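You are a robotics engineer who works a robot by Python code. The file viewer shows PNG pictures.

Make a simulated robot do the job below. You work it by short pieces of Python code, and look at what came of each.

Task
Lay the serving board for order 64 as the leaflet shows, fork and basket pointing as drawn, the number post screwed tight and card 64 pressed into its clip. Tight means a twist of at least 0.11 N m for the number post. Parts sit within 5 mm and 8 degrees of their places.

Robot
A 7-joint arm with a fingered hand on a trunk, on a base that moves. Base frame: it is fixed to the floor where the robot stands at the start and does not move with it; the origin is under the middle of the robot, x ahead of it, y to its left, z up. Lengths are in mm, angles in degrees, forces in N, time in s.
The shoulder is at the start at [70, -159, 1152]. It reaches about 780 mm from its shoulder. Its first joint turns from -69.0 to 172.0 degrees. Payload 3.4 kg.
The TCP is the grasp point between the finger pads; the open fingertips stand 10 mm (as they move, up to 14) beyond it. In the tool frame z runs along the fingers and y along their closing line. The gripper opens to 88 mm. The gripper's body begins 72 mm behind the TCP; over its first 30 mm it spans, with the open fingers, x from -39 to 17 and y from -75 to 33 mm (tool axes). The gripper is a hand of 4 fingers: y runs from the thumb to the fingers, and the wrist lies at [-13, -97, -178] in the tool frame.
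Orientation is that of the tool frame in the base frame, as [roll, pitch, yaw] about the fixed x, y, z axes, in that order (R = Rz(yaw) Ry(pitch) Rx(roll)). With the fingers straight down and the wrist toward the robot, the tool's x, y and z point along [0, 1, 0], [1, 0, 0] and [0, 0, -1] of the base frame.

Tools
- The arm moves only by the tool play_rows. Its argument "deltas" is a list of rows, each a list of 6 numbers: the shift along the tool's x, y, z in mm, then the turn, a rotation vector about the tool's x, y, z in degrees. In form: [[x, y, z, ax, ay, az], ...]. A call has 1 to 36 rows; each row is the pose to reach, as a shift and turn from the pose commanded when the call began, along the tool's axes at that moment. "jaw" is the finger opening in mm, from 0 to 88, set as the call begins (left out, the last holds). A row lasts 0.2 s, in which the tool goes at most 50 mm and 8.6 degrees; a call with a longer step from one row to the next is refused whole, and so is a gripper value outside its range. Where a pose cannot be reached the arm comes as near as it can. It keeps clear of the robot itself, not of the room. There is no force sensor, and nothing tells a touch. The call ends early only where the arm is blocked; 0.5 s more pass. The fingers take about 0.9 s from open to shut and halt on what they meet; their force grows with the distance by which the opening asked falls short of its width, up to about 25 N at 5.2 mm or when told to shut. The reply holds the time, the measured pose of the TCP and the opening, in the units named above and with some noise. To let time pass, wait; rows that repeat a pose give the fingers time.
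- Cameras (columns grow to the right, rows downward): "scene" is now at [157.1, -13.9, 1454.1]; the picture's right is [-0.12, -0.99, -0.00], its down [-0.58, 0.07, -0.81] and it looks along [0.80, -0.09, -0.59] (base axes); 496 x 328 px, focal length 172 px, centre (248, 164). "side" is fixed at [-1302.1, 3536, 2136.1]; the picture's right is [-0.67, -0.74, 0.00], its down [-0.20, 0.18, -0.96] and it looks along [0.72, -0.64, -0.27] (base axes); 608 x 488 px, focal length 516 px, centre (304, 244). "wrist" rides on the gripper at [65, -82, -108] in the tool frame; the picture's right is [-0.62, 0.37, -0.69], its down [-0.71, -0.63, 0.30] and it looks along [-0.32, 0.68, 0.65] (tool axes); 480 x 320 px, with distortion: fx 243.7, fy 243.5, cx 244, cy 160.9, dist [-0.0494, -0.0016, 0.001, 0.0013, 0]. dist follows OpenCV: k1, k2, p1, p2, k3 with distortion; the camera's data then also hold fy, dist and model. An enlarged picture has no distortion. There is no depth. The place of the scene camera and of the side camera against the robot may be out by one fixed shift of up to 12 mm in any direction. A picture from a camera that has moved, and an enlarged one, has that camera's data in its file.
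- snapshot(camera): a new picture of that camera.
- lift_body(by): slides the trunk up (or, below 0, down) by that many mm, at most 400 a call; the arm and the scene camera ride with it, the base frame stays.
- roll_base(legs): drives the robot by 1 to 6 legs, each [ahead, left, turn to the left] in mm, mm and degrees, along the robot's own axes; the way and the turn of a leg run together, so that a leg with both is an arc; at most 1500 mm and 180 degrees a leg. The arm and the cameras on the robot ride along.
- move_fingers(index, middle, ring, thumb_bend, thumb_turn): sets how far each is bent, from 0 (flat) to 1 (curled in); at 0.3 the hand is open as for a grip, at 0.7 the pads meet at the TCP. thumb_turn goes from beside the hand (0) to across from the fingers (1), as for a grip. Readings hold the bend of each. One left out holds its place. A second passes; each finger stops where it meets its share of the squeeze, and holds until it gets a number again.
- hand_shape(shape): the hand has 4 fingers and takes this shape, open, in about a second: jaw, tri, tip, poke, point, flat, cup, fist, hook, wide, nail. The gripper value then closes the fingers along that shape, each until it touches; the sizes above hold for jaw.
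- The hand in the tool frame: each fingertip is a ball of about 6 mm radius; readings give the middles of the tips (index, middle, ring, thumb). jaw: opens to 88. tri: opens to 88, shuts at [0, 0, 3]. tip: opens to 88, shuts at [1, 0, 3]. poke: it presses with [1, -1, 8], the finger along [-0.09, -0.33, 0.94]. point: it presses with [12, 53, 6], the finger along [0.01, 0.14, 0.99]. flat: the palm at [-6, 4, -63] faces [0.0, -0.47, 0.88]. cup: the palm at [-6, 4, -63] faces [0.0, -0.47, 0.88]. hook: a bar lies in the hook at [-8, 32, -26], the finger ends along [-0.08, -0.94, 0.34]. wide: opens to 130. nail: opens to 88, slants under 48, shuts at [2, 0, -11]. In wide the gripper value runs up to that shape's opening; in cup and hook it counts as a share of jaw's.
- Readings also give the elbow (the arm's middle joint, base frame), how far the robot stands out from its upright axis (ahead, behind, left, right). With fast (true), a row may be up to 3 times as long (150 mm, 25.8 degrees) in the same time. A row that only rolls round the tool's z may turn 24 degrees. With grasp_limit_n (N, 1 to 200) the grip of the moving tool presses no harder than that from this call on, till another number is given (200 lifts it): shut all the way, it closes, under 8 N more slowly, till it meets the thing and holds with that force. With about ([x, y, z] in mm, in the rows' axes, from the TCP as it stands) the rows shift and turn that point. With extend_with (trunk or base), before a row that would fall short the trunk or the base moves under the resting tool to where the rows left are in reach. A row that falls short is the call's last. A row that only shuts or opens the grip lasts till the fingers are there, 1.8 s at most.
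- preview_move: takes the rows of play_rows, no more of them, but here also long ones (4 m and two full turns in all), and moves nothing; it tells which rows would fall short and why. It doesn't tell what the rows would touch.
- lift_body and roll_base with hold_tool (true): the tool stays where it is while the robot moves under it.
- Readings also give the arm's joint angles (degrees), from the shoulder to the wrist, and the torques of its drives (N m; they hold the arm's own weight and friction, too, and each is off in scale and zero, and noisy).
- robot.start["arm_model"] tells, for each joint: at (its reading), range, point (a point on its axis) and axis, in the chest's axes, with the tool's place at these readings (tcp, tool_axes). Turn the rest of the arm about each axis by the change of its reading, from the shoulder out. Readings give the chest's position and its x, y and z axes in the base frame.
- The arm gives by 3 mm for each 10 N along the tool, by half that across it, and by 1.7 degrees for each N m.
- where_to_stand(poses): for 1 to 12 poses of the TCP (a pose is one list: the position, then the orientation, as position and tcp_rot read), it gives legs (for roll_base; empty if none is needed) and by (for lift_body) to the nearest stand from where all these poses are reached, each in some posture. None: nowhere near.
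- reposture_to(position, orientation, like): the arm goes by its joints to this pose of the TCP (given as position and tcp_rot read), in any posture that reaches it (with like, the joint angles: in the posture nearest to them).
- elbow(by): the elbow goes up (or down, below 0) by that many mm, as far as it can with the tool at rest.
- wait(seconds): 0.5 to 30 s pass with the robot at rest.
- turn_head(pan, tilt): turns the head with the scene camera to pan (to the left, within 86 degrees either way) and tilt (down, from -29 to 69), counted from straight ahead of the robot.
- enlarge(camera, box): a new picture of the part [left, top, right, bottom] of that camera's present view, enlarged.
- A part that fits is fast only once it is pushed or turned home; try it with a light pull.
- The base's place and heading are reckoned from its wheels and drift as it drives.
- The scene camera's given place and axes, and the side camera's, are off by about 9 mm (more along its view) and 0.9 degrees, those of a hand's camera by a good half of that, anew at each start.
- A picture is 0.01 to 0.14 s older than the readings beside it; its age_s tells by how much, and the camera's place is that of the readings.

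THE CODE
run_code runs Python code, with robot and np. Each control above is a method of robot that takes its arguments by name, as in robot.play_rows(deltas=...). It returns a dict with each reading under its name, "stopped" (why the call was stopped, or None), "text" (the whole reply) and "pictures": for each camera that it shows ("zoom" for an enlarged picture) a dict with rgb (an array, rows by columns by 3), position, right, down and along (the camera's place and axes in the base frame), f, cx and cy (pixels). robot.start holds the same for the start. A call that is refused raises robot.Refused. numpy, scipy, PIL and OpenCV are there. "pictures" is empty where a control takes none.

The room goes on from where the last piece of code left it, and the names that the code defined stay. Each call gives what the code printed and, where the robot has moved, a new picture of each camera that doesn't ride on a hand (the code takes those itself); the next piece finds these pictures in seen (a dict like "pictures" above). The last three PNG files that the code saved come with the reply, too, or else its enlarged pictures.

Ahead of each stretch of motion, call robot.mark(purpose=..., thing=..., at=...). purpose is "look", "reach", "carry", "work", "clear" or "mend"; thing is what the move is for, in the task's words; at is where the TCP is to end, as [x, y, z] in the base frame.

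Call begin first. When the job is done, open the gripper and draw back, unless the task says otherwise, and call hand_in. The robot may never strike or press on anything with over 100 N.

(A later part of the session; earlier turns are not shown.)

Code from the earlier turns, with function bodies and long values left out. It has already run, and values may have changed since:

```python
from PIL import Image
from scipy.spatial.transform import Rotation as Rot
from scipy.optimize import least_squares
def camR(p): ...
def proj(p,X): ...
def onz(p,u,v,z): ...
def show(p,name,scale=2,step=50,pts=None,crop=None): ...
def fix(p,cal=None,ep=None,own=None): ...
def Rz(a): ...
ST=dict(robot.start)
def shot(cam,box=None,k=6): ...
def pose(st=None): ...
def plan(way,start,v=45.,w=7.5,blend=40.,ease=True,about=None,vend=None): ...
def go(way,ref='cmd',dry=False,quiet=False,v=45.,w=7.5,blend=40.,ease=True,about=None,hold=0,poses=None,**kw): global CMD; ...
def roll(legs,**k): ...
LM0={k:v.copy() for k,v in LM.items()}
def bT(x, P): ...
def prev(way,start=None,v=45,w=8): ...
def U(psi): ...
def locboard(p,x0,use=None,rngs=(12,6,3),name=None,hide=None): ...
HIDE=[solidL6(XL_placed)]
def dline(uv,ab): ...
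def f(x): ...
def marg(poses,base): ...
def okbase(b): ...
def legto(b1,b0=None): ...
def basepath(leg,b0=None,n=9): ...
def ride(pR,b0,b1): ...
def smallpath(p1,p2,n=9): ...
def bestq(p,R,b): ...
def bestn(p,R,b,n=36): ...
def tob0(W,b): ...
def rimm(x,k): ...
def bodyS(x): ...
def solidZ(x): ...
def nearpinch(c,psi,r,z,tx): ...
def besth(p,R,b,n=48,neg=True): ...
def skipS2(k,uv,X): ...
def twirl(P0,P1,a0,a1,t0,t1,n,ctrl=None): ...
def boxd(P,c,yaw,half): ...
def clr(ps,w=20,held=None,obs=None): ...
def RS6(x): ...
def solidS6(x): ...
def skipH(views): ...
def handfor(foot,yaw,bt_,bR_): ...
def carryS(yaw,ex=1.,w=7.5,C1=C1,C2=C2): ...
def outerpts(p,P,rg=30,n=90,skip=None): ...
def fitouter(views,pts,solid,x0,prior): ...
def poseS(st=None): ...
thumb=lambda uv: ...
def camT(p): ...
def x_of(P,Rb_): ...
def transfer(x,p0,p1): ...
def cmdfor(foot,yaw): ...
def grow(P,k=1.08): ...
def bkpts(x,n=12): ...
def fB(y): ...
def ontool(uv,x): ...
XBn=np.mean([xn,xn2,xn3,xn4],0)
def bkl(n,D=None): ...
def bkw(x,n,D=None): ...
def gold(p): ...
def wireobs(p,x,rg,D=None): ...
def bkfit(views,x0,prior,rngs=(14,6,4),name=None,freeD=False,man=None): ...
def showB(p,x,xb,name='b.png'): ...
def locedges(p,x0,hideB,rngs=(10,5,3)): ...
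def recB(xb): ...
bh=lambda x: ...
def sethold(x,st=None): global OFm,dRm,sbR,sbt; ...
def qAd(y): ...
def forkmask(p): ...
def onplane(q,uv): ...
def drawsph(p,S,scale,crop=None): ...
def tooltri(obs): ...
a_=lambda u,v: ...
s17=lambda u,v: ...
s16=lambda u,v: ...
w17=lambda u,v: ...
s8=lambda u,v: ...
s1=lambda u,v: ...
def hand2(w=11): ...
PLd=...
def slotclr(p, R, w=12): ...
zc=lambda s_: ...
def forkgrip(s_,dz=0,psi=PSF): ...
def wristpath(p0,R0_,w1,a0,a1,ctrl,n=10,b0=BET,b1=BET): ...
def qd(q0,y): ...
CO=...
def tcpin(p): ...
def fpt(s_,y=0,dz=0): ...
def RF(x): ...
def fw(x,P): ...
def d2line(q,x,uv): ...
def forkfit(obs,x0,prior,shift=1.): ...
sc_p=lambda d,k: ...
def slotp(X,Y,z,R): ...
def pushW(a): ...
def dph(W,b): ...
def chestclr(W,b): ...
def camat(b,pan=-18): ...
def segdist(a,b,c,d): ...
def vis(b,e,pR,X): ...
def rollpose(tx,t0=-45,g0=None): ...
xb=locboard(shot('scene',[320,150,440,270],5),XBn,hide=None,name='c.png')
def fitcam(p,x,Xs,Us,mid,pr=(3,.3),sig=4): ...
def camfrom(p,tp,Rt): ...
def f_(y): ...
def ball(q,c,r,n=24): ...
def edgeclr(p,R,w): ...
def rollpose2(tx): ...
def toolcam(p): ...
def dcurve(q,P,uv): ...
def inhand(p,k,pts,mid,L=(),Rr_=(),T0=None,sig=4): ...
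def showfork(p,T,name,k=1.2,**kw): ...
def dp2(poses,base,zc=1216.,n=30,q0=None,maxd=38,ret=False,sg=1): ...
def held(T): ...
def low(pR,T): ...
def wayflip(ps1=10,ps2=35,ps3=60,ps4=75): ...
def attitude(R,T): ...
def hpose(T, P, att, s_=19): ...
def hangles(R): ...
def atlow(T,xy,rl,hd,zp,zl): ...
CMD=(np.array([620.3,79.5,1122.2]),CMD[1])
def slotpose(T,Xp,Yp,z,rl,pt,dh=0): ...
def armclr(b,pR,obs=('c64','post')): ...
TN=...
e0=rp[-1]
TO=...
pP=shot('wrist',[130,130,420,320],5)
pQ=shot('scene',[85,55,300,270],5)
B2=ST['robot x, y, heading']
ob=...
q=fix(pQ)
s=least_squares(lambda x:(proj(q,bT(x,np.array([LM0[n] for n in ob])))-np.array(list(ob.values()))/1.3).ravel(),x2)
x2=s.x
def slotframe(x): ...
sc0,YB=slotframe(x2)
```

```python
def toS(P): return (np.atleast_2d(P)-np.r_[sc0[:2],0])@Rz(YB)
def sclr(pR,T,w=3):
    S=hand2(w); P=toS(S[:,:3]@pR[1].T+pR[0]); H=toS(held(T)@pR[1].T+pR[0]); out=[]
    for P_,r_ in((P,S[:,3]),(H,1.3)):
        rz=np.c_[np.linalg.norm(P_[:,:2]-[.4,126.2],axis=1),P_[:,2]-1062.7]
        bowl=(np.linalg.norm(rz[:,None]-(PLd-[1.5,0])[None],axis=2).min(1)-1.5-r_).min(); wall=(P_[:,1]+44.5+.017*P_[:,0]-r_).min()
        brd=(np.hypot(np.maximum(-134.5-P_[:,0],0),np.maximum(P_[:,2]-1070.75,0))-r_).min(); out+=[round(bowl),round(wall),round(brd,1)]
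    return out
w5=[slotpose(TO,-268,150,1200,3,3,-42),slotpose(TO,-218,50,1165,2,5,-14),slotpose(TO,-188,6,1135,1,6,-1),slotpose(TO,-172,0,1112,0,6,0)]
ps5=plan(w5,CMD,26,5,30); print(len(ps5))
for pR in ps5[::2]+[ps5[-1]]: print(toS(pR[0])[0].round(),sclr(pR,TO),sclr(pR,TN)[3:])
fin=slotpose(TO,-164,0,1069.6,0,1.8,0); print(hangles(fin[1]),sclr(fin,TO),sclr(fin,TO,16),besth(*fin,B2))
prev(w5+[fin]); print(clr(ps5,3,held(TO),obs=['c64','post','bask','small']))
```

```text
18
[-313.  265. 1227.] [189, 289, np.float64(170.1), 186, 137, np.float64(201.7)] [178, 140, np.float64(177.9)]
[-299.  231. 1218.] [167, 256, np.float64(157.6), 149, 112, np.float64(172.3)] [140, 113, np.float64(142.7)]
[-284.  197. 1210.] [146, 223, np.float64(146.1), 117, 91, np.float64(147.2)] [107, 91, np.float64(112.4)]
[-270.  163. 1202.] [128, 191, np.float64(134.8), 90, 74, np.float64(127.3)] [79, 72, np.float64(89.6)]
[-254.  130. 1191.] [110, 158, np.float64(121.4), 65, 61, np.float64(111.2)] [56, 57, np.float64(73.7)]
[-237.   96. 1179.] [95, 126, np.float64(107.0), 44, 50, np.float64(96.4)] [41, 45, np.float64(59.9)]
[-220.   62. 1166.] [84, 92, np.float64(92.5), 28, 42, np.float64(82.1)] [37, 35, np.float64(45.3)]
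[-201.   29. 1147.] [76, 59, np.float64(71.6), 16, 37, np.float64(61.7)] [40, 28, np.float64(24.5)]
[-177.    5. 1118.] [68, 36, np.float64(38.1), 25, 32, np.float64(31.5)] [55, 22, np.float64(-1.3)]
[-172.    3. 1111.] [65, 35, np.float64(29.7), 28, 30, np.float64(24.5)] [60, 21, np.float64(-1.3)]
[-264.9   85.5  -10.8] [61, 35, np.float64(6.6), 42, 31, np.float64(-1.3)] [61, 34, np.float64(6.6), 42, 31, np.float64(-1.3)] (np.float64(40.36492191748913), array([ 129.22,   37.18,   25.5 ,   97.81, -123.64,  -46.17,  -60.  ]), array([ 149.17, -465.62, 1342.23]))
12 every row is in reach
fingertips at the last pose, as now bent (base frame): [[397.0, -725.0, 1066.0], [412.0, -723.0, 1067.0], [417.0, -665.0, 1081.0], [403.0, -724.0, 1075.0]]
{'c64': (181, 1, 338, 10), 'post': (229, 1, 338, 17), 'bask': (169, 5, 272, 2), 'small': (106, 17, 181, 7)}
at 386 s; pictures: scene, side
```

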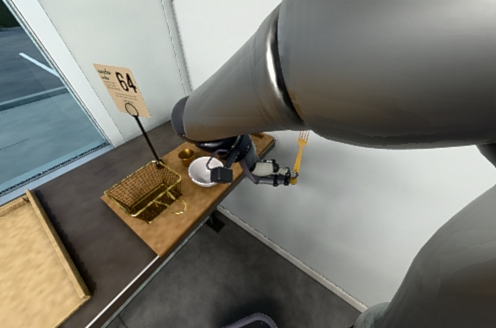

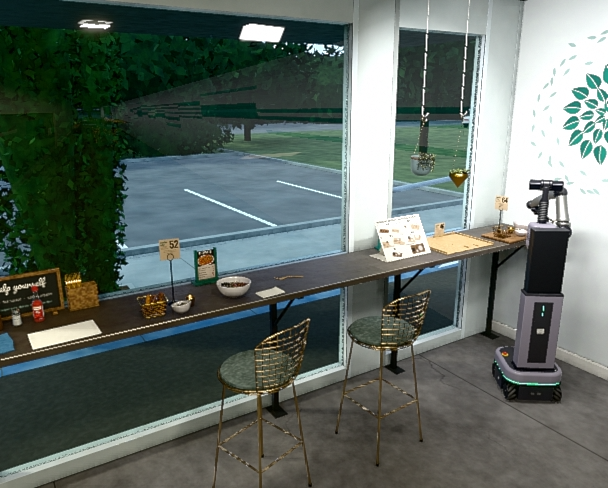

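```python
w5=[slotpose(TO,-280,150,1198,3,3,-42),slotpose(TO,-242,46,1158,2,4,-14),slotpose(TO,-212,7,1128,1,5,-2),slotpose(TO,-174,0,1110,0,6,0)]
ps5=plan(w5,CMD,26,5,30); C_=np.array([sclr(pR,TO) for pR in ps5]); print(len(ps5),C_.min(0),np.array([sclr(pR,TN) for pR in ps5]).min(0))
r=go(None,poses=ps5,dry=True); assert 'every row is in reach' in r['text']
robot.mark(purpose='carry',thing='fork',at=[float(v) for v in w5[-1][0]])
go(None,poses=ps5)
pR_=shot('wrist',[130,130,420,320],5)
slotP=lambda:np.array([sc0+a*U(YB)+b*U(YB+90) for a,b in[(x_,y_) for x_ in np.linspace(-97.3,97.3,11) for y_ in(-14,14)]+[(-134.3,y_) for y_ in(-27.5,0,30,60)]])
show(pR_,'a.png',1.2,0,pts=np.r_[proj(toolcam(pR_),held(TO)[::4]@np.eye(3)),proj(fix(pR_),slotP())])
pRs=shot('scene',[220,105,320,185],6); show(pRs,'b.png',2,100,pts=proj(fix(pRs),np.r_[held(TO)[::4]@pose()[1].T+pose()[0],slotP()]))
```

```text
18 [68.  35.  30.  26.  30.  22.5] [68.  35.  30.  52.  21.  -1.3]
18 rows; every row is in reach
fingertips at the last pose, as now bent (base frame): [[387.0, -723.0, 1106.0], [402.0, -722.0, 1107.0], [408.0, -664.0, 1121.0], [394.0, -723.0, 1115.0]]
{'time': 390.3, 'position': [394.2, -722.0, 1109.7], 'tcp_rot': [-95.5, 6.6, -174.6], 'width': 0.1, 'bend': [0.7, 0.71, 1.0, 0.69, 1.0], 'fingertips': [[6.6, 3.9, 2.8], [-7.5, 2.1, 1.6], [-21.2, -4.3, -55.1], [1.2, -5.4, 2.0]], 'joint angles': [142.3, 20.1, 7.3, 99.4, -104.6, -33.0, -63.3], 'joint torques': [8.35, -3.59, 2.79, -3.54, -0.35, -0.04, -0.1], 'elbow': [191.3, -412.4, 1408.8], 'chest position': [201.9, -61.0, 1215.5], 'robot x, y, heading': [201.2, -56.2, -47.0]}
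meas-cmd [ 3.51 -2.01  0.76] [-0.06  0.17  0.49]
at 390 s; pictures: scene, side, a.png, b.png
```

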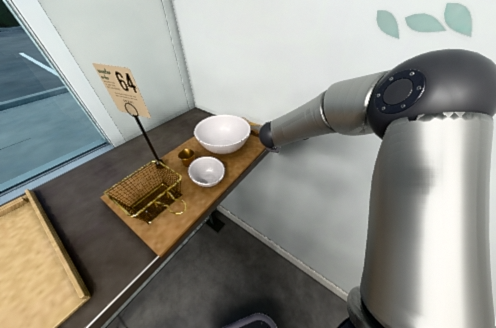

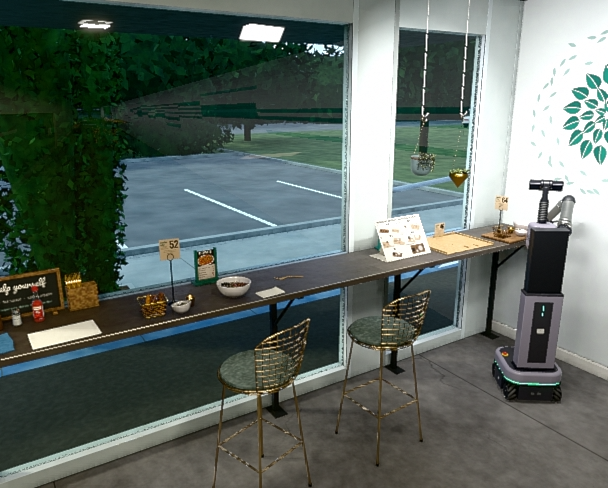

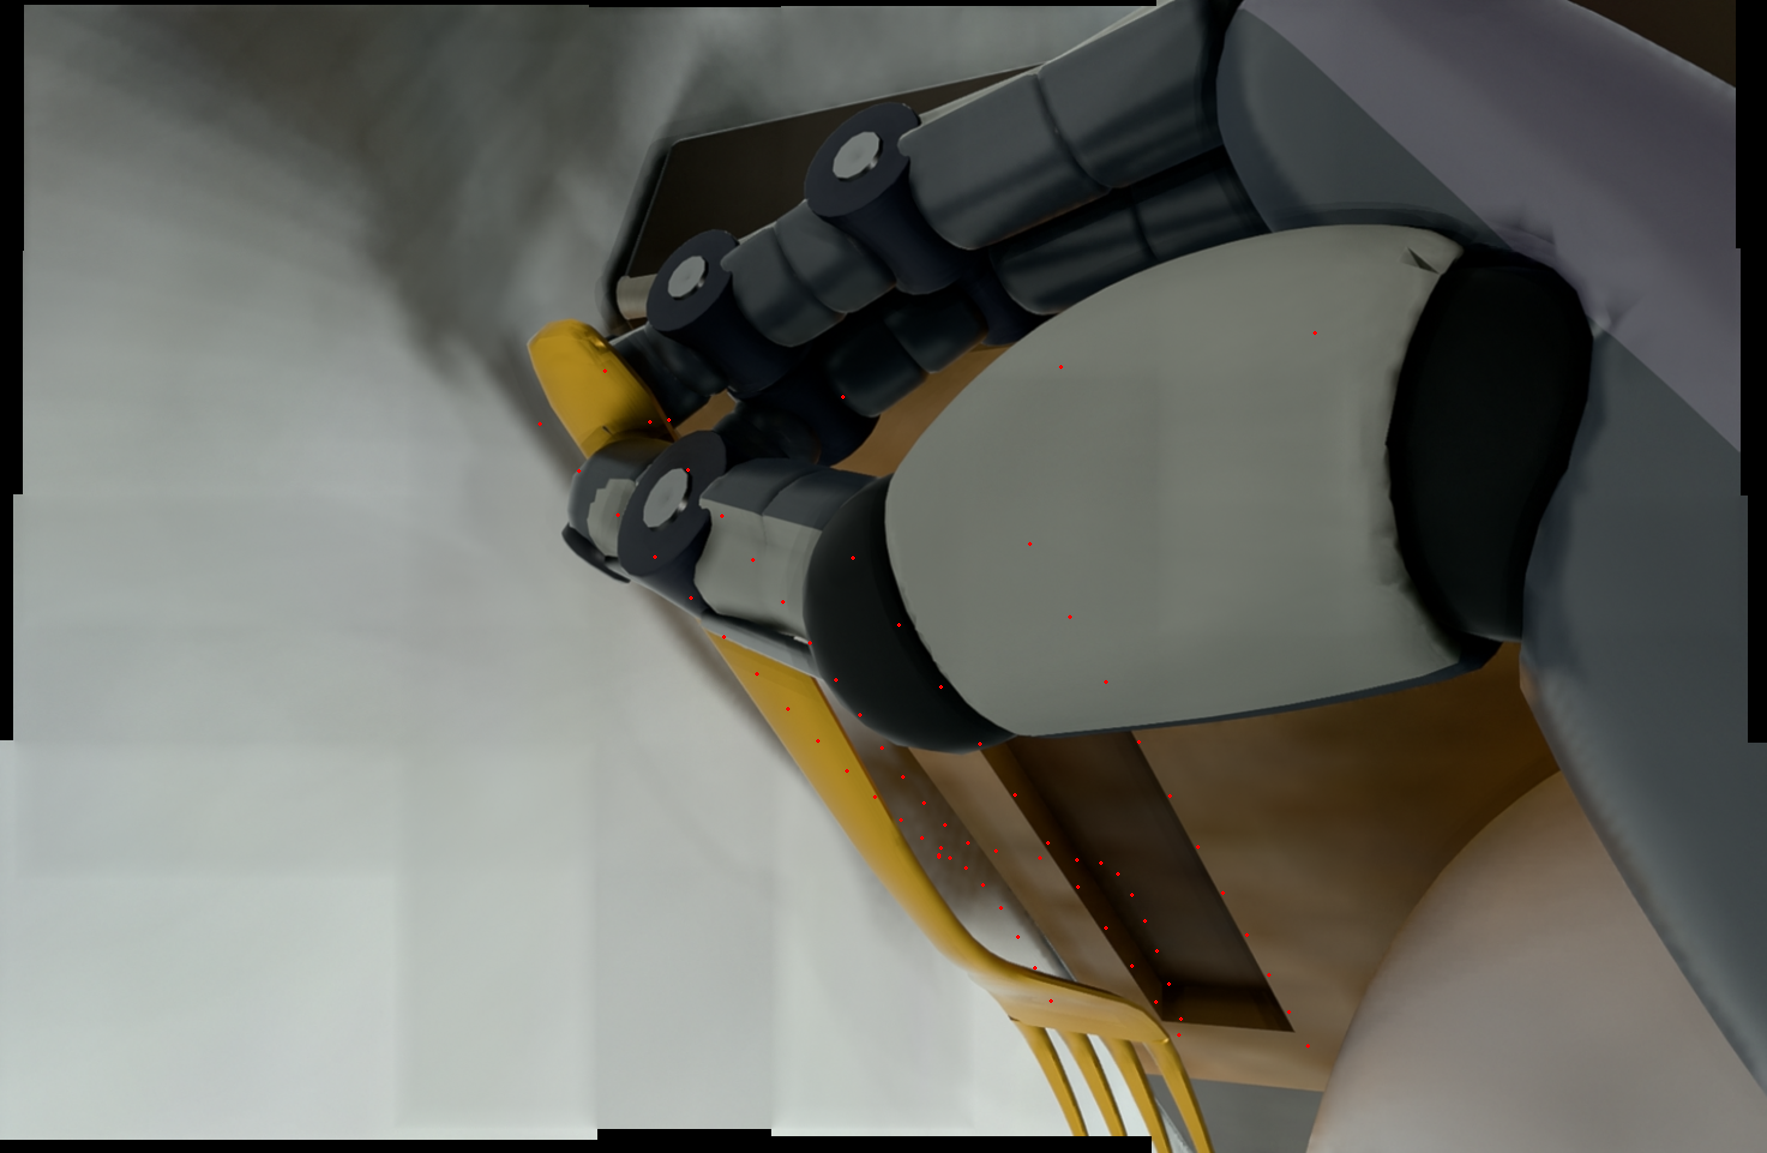

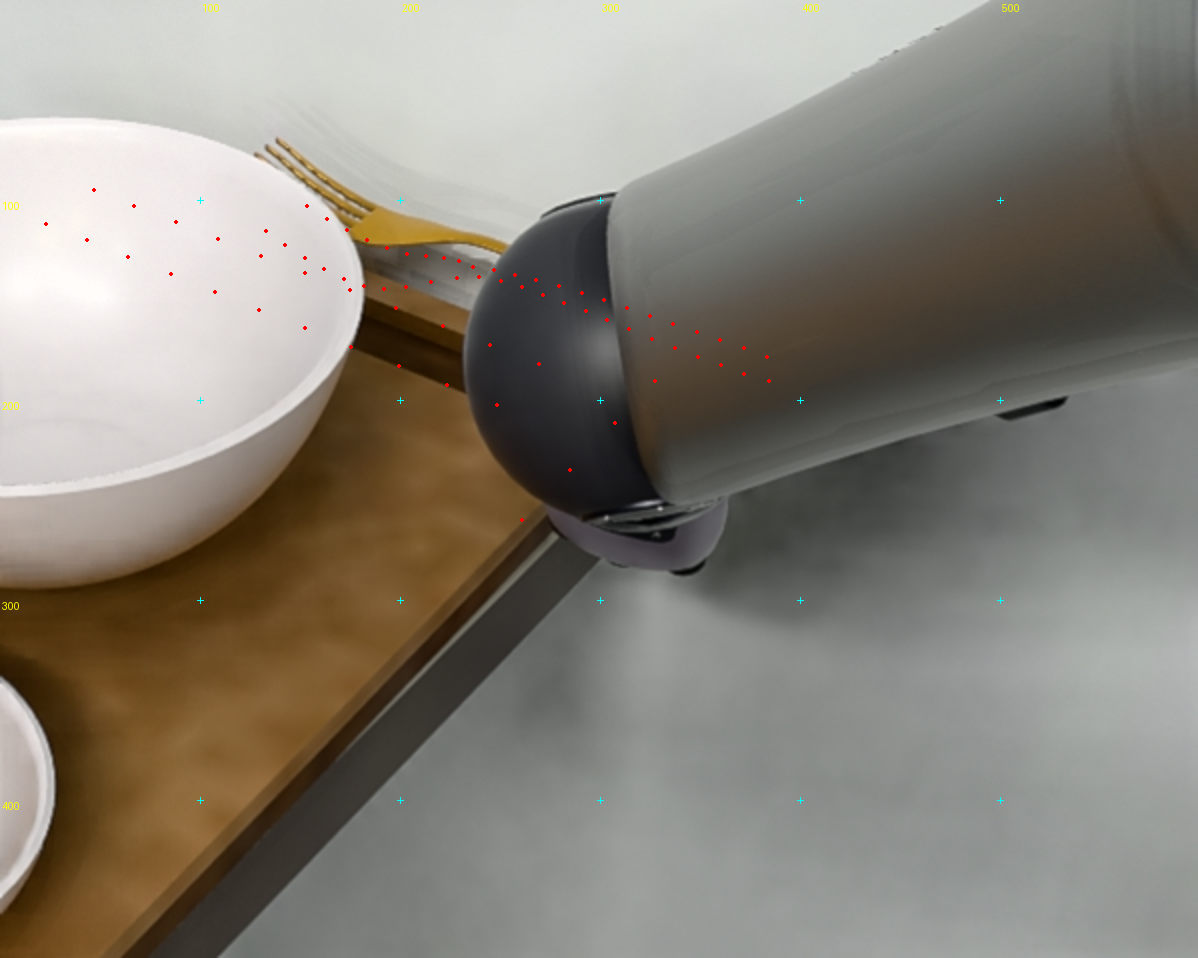

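```python
def hand_vs_slot(p,k,pts,L=(),Rr_=(),extra=(),pr=(3,.25),sig=3):
    q0=fix(p); cn={'sBL':(97.3,14),'sBR':(97.3,-14),'sFL':(-97.3,14.2),'sFR':(-97.3,-14.2),'bFR':(-134.3,-27.5)}
    Wp=lambda a,b,z=1070.75:np.r_[(sc0+a*U(YB)+b*U(YB+90))[:2],z]
    lines=[(uv,Wp(-97,14.2),Wp(97,13.9)) for uv in L]+[(uv,Wp(-97,-14.2),Wp(97,-13.9)) for uv in Rr_]+[(uv,Wp(*a),Wp(*b)) for uv,a,b in extra]
    def cam(y):
        q=dict(q0); R=Rot.from_rotvec(np.radians(y[3:])).as_matrix()@camR(q0); q.update(position=q0['position']+y[:3],right=R[:,0],down=R[:,1],along=R[:,2]); return q
    def f_(y):
        q=cam(y); r=list(((proj(q,np.array([Wp(*cn[n]) for n in pts]))-np.array(list(pts.values()))/k)/sig).ravel()) if pts else []
        return np.r_[r,[dline(np.array(uv)/k,proj(q,np.array([a,b])))/sig for uv,a,b in lines],y[:3]/pr[0],y[3:]/pr[1]]
    s=least_squares(f_,np.zeros(6)); print('cam',s.x,'sd',np.sqrt(np.diag(np.linalg.inv(s.jac.T@s.jac))),s.fun.round(1))
    Rt=Rot.from_rotvec(np.radians(s.x[3:])).as_matrix()@pose(p['st'])[1]; return q0['position']+s.x[:3]-Rt@CO,Rt
def report(tp,Rt,T):
    P=toS((np.array([fpt(s_) for s_ in(0,19,49,148,190)])@T[0].T+T[1])@Rt.T+tp); a=attitude(Rt,T); print('slot frame s=0,19,49,148,190\n',P,'\nroll,pitch,rel heading',a[0],a[1],round(a[2]-YB,1))
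TR=inhand(pR_,1.2,{'end':(548,331),'c1':(1167,1041),'c2':(1012,1019),'g1':(1128,1039),'g2':(1086,1033),'g3':(1046,1027)},[(580,368),(630,420),(765,672),(830,770),(900,872),(960,942)],T0=TO)
tpR,RtR=hand_vs_slot(pR_,1.2,{'sBL':(1294,1031),'sBR':(1162,1020)},[(1133,735)],[(982,750)],[((910,748),(-134,-27.5),(134,-27.5)),((1150,1073),(134,-27),(134,60)),((1325,1091),(134,-27),(134,60))])
print(tpR,pose()[0],CMD[0]); report(tpR,RtR,TR)
show(pRs,'b.png',4,50,crop=(100,40,320,280),pts=proj(fix(pRs),np.r_[held(TR)[::3]@RtR.T+tpR,slotP()]))
```

```text
d [ 0.19  0.07 -1.54 -1.81 -3.37 10.21] sd [0.69 0.69 1.01 1.86 0.41 0.5 ] res [ 0.7 -0.3  0.5  0.3 -0.6  0.4  0.7 -0.3  0.2 -0.4 -0.5 -0.3  0.3  3.1 -1.  -0.3  0.2  1.   0.2  0.1  0.  -0.3 -0.1 -0.2  0.5]
s=0,19,92,148,190 in tool [[  19.92   -0.48   -2.16]
 [   1.26   -1.43    1.58]
 [ -70.51   -6.65   15.9 ]
 [-125.      3.97   27.54]
 [-166.56   -6.06   35.46]] 
face normal [-0.04 -1.   -0.05]
cam [ 1.85  0.9   1.98 -0.01 -0.02  0.2 ] sd [2.62 1.47 1.53 0.24 0.2  0.19] [-0.  -0.   0.9  0.2  0.5  0.2 -0.1 -0.1 -0.3  0.6  0.3  0.7 -0.  -0.1  0.8]
[ 394.62 -720.07 1111.42] [ 394.2 -722.  1109.7] [ 390.69 -719.99 1108.94]
slot frame s=0,19,49,148,190
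 [[-189.48    0.98 1109.8 ]
 [-170.64    1.98 1112.54]
 [-140.96    3.49 1117.78]
 [ -42.03    9.58 1119.28]
 [  -0.89   11.25 1133.24]] 
roll,pitch,rel heading 3.7 -3.8 3.3
at 390 s; pictures: b.png
```

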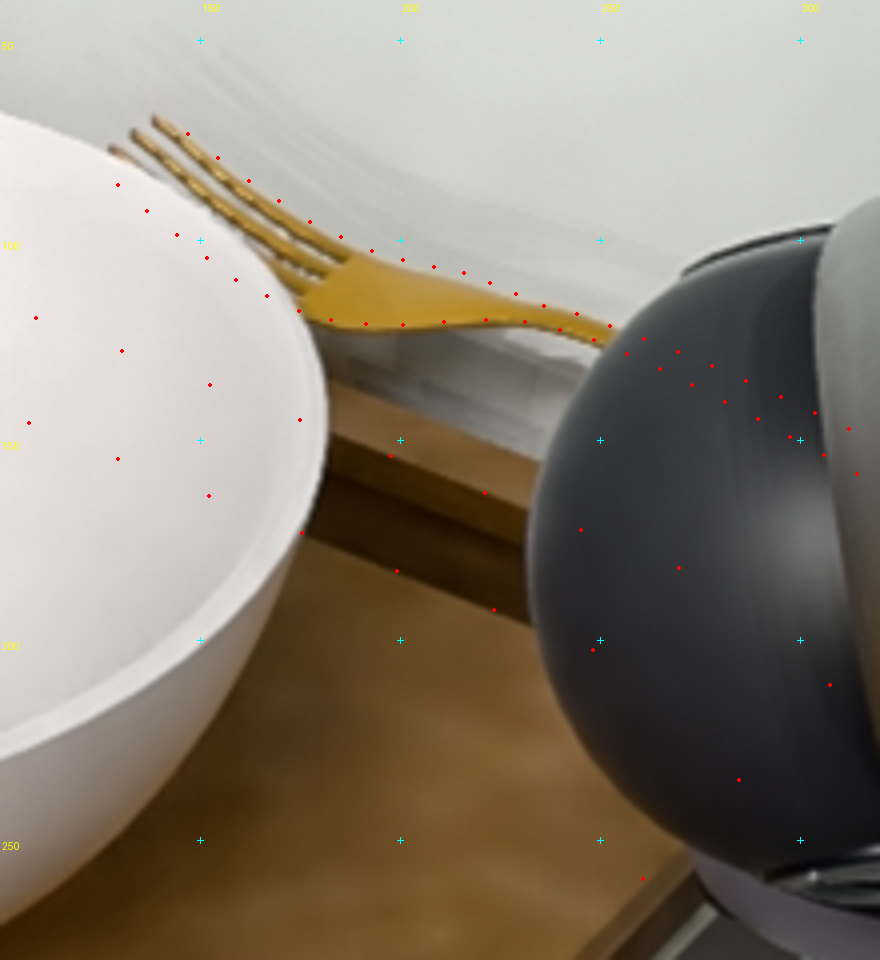

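```python
CMD=(tpR.copy(),RtR.copy())
w6=[slotpose(TR,-170,.5,1106,2,1,.5),slotpose(TR,-167,0,1094,0,6.5,0)]
ps6=plan(w6,CMD,8,2.5,5); print(len(ps6),[sclr(pR,TR) for pR in ps6[::2]],hangles(w6[-1][1])); report(*w6[-1],TR)
r=go(None,poses=ps6,dry=True); assert 'every row is in reach' in r['text']
robot.mark(purpose='carry',thing='fork',at=[float(v) for v in w6[-1][0]])
go(None,poses=ps6)
pS=shot('wrist',[130,130,420,320],5)
show(pS,'a.png',1.2,0,pts=np.r_[proj(toolcam(pS),held(TR)[::4]),proj(camfrom(pS,*CMD),slotP())])
pSs=shot('scene',[220,105,303,160],6); show(pSs,'b.png',4,50,crop=(100,40,320,280),pts=proj(fix(pSs),np.r_[held(TR)[::3]@CMD[1].T+CMD[0],slotP()]))
```

```text
6 [[63, 35, np.float64(27.6), 10, 36, np.float64(43.3)], [56, 34, np.float64(20.4), 23, 33, np.float64(28.5)], [45, 33, np.float64(12.6), 35, 31, np.float64(8.9)]] [-267.6   86.1    4.2]
slot frame s=0,19,49,148,190
 [[-186.05   -0.   1094.67]
 [-167.      0.   1094.  ]
 [-136.82    0.   1093.87]
 [ -39.03    0.   1077.67]
 [   3.98   -0.   1084.09]] 
roll,pitch,rel heading 0.0 6.5 0.0
6 rows; every row is in reach
fingertips at the last pose, as now bent (base frame): [[389.0, -726.0, 1087.0], [404.0, -724.0, 1088.0], [416.0, -667.0, 1097.0], [396.0, -725.0, 1096.0]]
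{'time': 391.9, 'position': [396.0, -723.1, 1090.6], 'tcp_rot': [-94.2, -4.2, -177.5], 'width': 0.1, 'bend': [0.7, 0.71, 1.0, 0.69, 1.0], 'fingertips': [[6.7, 3.3, 3.3], [-7.0, 2.2, 2.5], [-21.2, -4.3, -55.1], [-0.3, -6.1, 1.9]], 'joint angles': [135.6, 13.3, 7.6, 93.9, -97.5, -40.3, -69.1], 'joint torques': [9.03, -2.64, 1.86, -3.3, -0.34, -0.19, -0.1], 'elbow': [237.5, -415.7, 1391.2], 'chest position': [202.0, -60.9, 1215.5], 'robot x, y, heading': [201.2, -56.2, -47.0]}
meas-cmd [-1.77 -0.38 -1.99] [0.3  0.04 0.09]
at 392 s; pictures: scene, side, a.png, b.png
```

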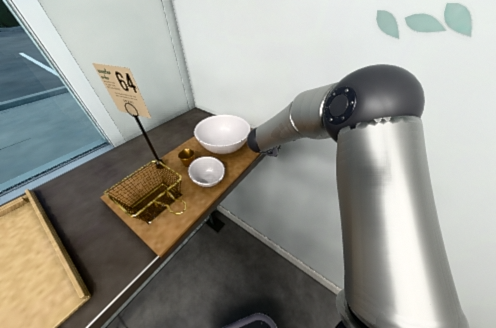

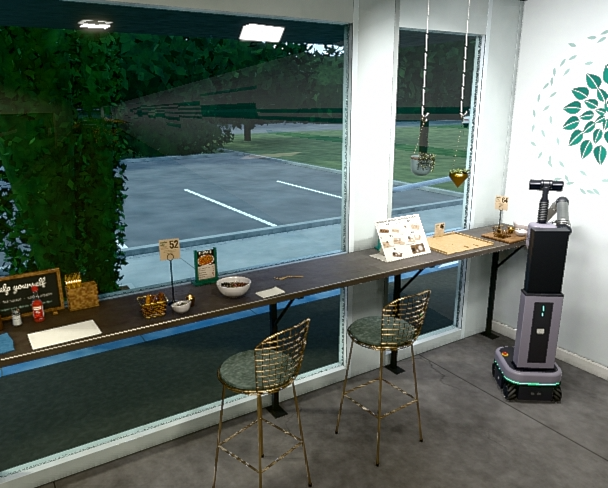

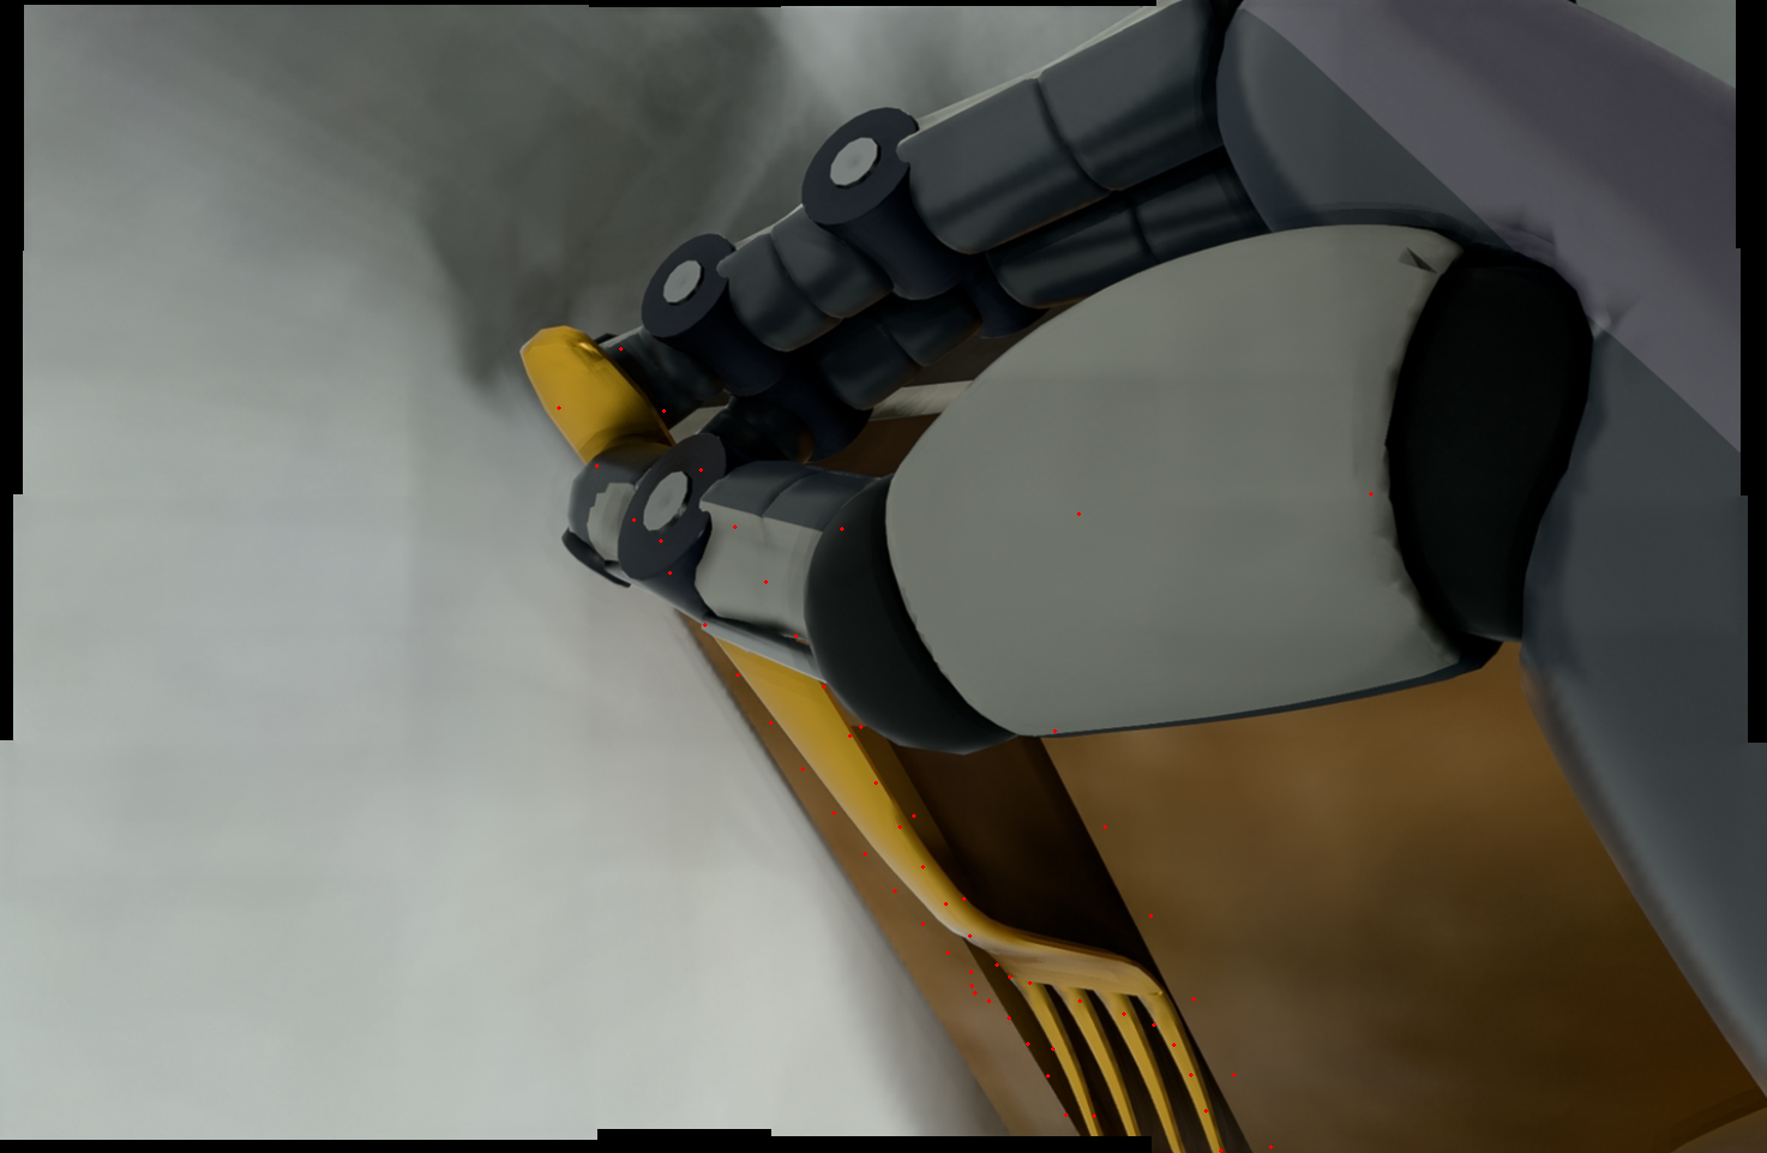

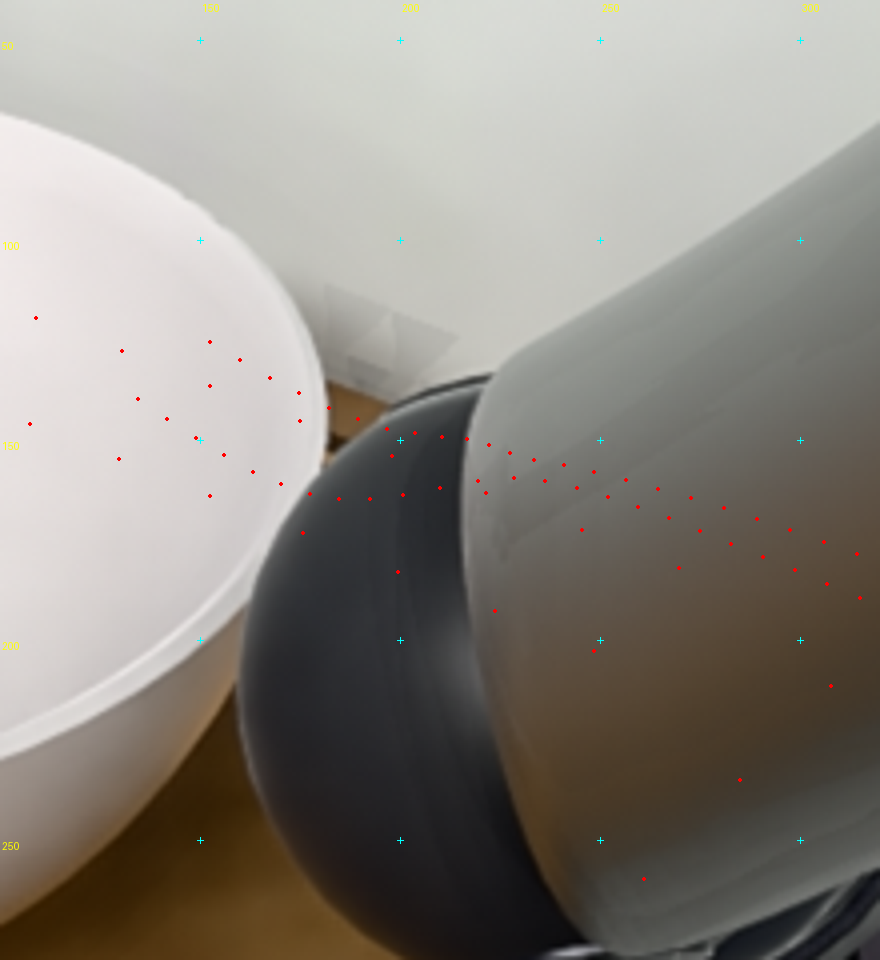

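```python
TS=inhand(pS,1.2,{'end':(540,335),'c1':(1161,993),'c2':(1010,979),'g1':(1120,992),'g2':(1080,988),'g3':(1043,983)},[(575,372),(625,425),(775,672),(835,770),(905,868),(965,922)],T0=TR)
bR=((-134,-27.5),(134,-27.5))
tpS,RtS=hand_vs_slot(pS,1.2,{},[(1044,738),(1250,1152)],[(853,730),(1085,1135)],[((676,612),*bR),((1010,1135),*bR)])
print(tpS,pose()[0],CMD[0]); report(tpS,RtS,TS)
pS2=shot('wrist',[170,60,400,200],5); im=show(pS,None,2.2,0,crop=(600,520,1150,960),pts=np.r_[proj(toolcam(pS),held(TS)[::4]),proj(camfrom(pS,tpS,RtS),slotP())]); 
Image.fromarray((255*(np.array(im)/255.)**.6).astype(np.uint8)).save('a.png')
```

```text
d [ 0.8  -0.05  0.94 -0.01  0.63 -2.67] sd [0.68 0.68 1.02 2.02 0.37 0.51] res [ 0.6 -0.3  0.1  0.8 -1.1 -0.1  0.9  0.1  0.1 -0.1 -1.  -0.1  0.5  2.8 -0.1 -1.1 -1.3  0.3  0.2  0.4 -0.   0.2 -0.   0.  -0.1]
s=0,19,92,148,190 in tool [[  20.7    -1.4    -1.43]
 [   2.06   -1.48    2.52]
 [ -69.71   -3.35   17.62]
 [-123.52    9.8    29.85]
 [-165.41    1.72   38.23]] 
face normal [-0.09 -1.   -0.04]
cam [-0.03 -0.77 -0.46  0.05  0.12  0.17] sd [2.97 1.37 1.56 0.24 0.22 0.2 ] [ 0.3 -1.2  3.   0.4 -1.8 -1.  -0.  -0.3 -0.2  0.2  0.5  0.7]
[ 395.33 -722.31 1089.76] [ 396.  -723.1 1090.6] [ 397.77 -722.72 1092.59]
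slot frame s=0,19,49,148,190
 [[-189.04   -1.01 1092.82]
 [-170.05   -1.08 1091.2 ]
 [-139.91   -1.17 1089.56]
 [ -43.05   -1.56 1068.5 ]
 [   0.22   -1.67 1072.76]] 
roll,pitch,rel heading -0.3 9.4 -0.2
at 392 s; pictures: a.png
```

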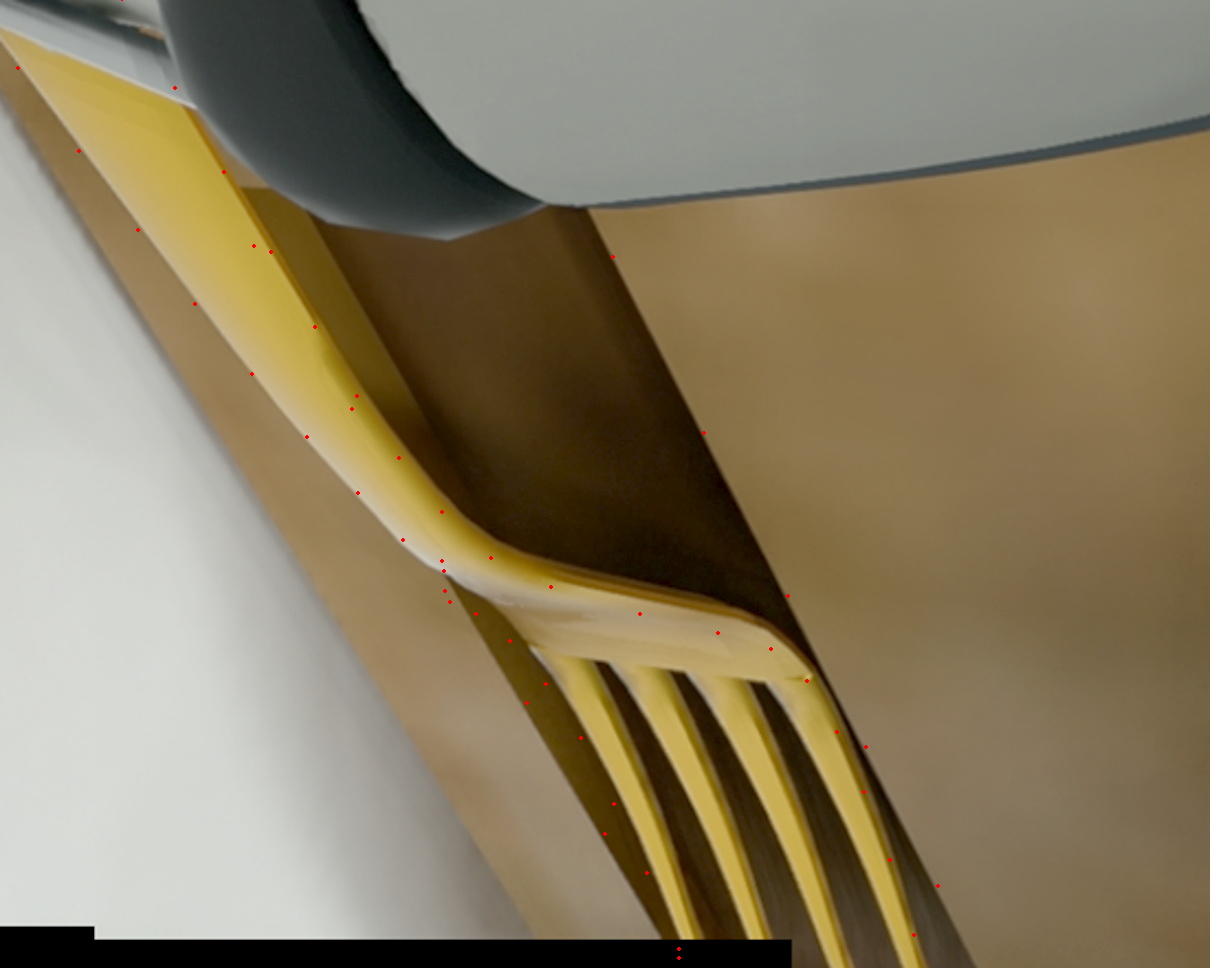

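```python
fE=((-97.3,-14),(-97.3,14))
tpS,RtS=hand_vs_slot(pS,1.2,{},[(1044,738),(1250,1152)],[(853,730),(1085,1135)],[((676,612),*bR),((1010,1135),*bR),((858,726),*fE),((868,726),*fE)],pr=(2.5,.25))
print(tpS,pose()[0],CMD[0]); report(tpS,RtS,TS); report(*tcpin(pS),TS); report(*pose(),TS)
q=camfrom(pS,tpS,RtS)
print('counter edge highlight',[toS(onz(q,u/1.2,v/1.2,1047))[0] for u,v in[(880,408),(960,395)]],'board lower edge',[toS(onz(q,u/1.2,v/1.2,1049.5))[0] for u,v in[(880,420),(940,414)]])
show(pS2,'a.png',1.2,0,pts=proj(camfrom(pS2,tpS,RtS),np.array([np.r_[(sc0-134.3*U(YB)+y*U(YB+90))[:2],z] for y in range(-27,80,10) for z in(1070.75,1049.5)])))
```

```text
cam [ 4.21 -0.42  0.97  0.08  0.02  0.25] sd [1.44 1.28 1.32 0.24 0.21 0.2 ] [ 0.8 -0.8  2.8  0.2 -2.3 -1.4  0.2  0.3  1.7 -0.2  0.4  0.3  0.1  1. ]
[ 399.87 -721.83 1091.26] [ 396.  -723.1 1090.6] [ 397.77 -722.72 1092.59]
slot frame s=0,19,49,148,190
 [[-184.63    0.15 1094.28]
 [-165.64    0.11 1092.69]
 [-135.5     0.06 1091.11]
 [ -38.6    -0.17 1070.21]
 [   4.66   -0.22 1074.55]] 
roll,pitch,rel heading -0.2 9.3 -0.1
slot frame s=0,19,49,148,190
 [[-189.19   -0.46 1093.45]
 [-170.19   -0.58 1091.87]
 [-140.06   -0.77 1090.3 ]
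 [ -43.15   -1.45 1069.46]
 [   0.11   -1.69 1073.82]] 
roll,pitch,rel heading -0.3 9.2 -0.4
slot frame s=0,19,49,148,190
 [[-188.27   -1.62 1093.61]
 [-169.28   -1.75 1092.04]
 [-139.14   -1.93 1090.47]
 [ -42.23   -2.62 1069.62]
 [   1.03   -2.85 1073.98]] 
roll,pitch,rel heading -0.3 9.2 -0.4
counter edge highlight [array([-132.4 ,    0.24, 1047.  ]), array([-133.01,   12.14, 1047.  ])] board lower edge [array([-132.41,    0.97, 1049.5 ]), array([-132.3 ,    9.63, 1049.5 ])]
at 392 s; pictures: a.png
```

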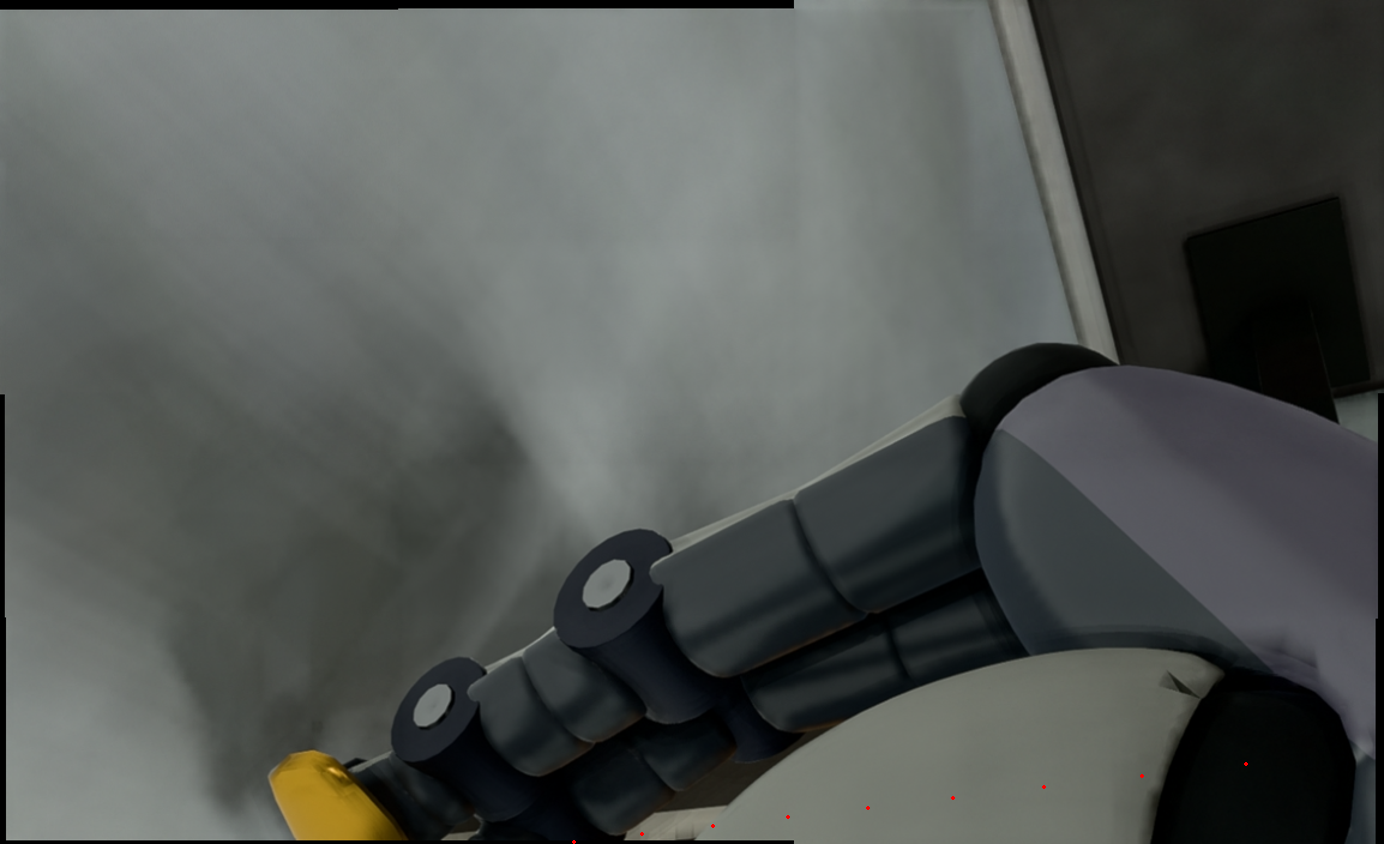

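```python
CMD=(tpS.copy(),RtS.copy())
w7=[slotpose(TS,-165.6,0,1084,0,9,0),slotpose(TS,-166,0,1070.4,0,4.2,0)]
ps7=plan(w7,CMD,5,2,3); print(len(ps7),[sclr(pR,TS)[:3] for pR in ps7],hangles(w7[-1][1]),sclr(w7[-1],TS,18))
r=go(None,poses=ps7,dry=True); assert 'every row is in reach' in r['text']
robot.mark(purpose='carry',thing='fork',at=[float(v) for v in w7[-1][0]])
go(None,poses=ps7)
pT=shot('wrist',[130,130,420,320],5)
def bright(im,name,g=.6): Image.fromarray((255*(np.array(im)/255.)**g).astype(np.uint8)).save(name)
bright(show(pT,None,1.2,0,pts=np.r_[proj(toolcam(pT),held(TS)[::4]),proj(camfrom(pT,*CMD),slotP())]),'a.png')
```

```text
6 [[41, 34, np.float64(9.5)], [41, 34, np.float64(8.9)], [42, 34, np.float64(8.7)], [44, 34, np.float64(8.4)], [47, 34, np.float64(8.2)], [47, 34, np.float64(8.1)]] [-267.2   86.6   -0.8] [47, 34, np.float64(8.1), 46, 31, np.float64(-1.3)]
6 rows; every row is in reach
fingertips at the last pose, as now bent (base frame): [[390.0, -726.0, 1065.0], [403.0, -725.0, 1066.0], [415.0, -667.0, 1076.0], [396.0, -725.0, 1074.0]]
{'time': 393.6, 'position': [396.1, -722.9, 1068.6], 'tcp_rot': [-93.2, 0.6, -177.8], 'width': 0.1, 'bend': [0.7, 0.71, 1.0, 0.69, 1.0], 'fingertips': [[7.1, 3.8, 4.1], [-8.3, 2.2, 2.6], [-21.2, -4.3, -55.1], [-0.3, -6.1, 1.9]], 'joint angles': [132.9, 14.7, 7.5, 95.5, -107.9, -38.4, -56.3], 'joint torques': [9.06, -1.53, 1.87, -2.81, -0.41, -0.16, -0.02], 'elbow': [234.3, -423.8, 1380.1], 'chest position': [202.2, -60.2, 1216.2], 'robot x, y, heading': [201.2, -56.2, -47.0]}
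meas-cmd [-3.51 -1.   -0.5 ] [-0.25  0.17 -0.63]
at 394 s; pictures: scene, side, a.png
```

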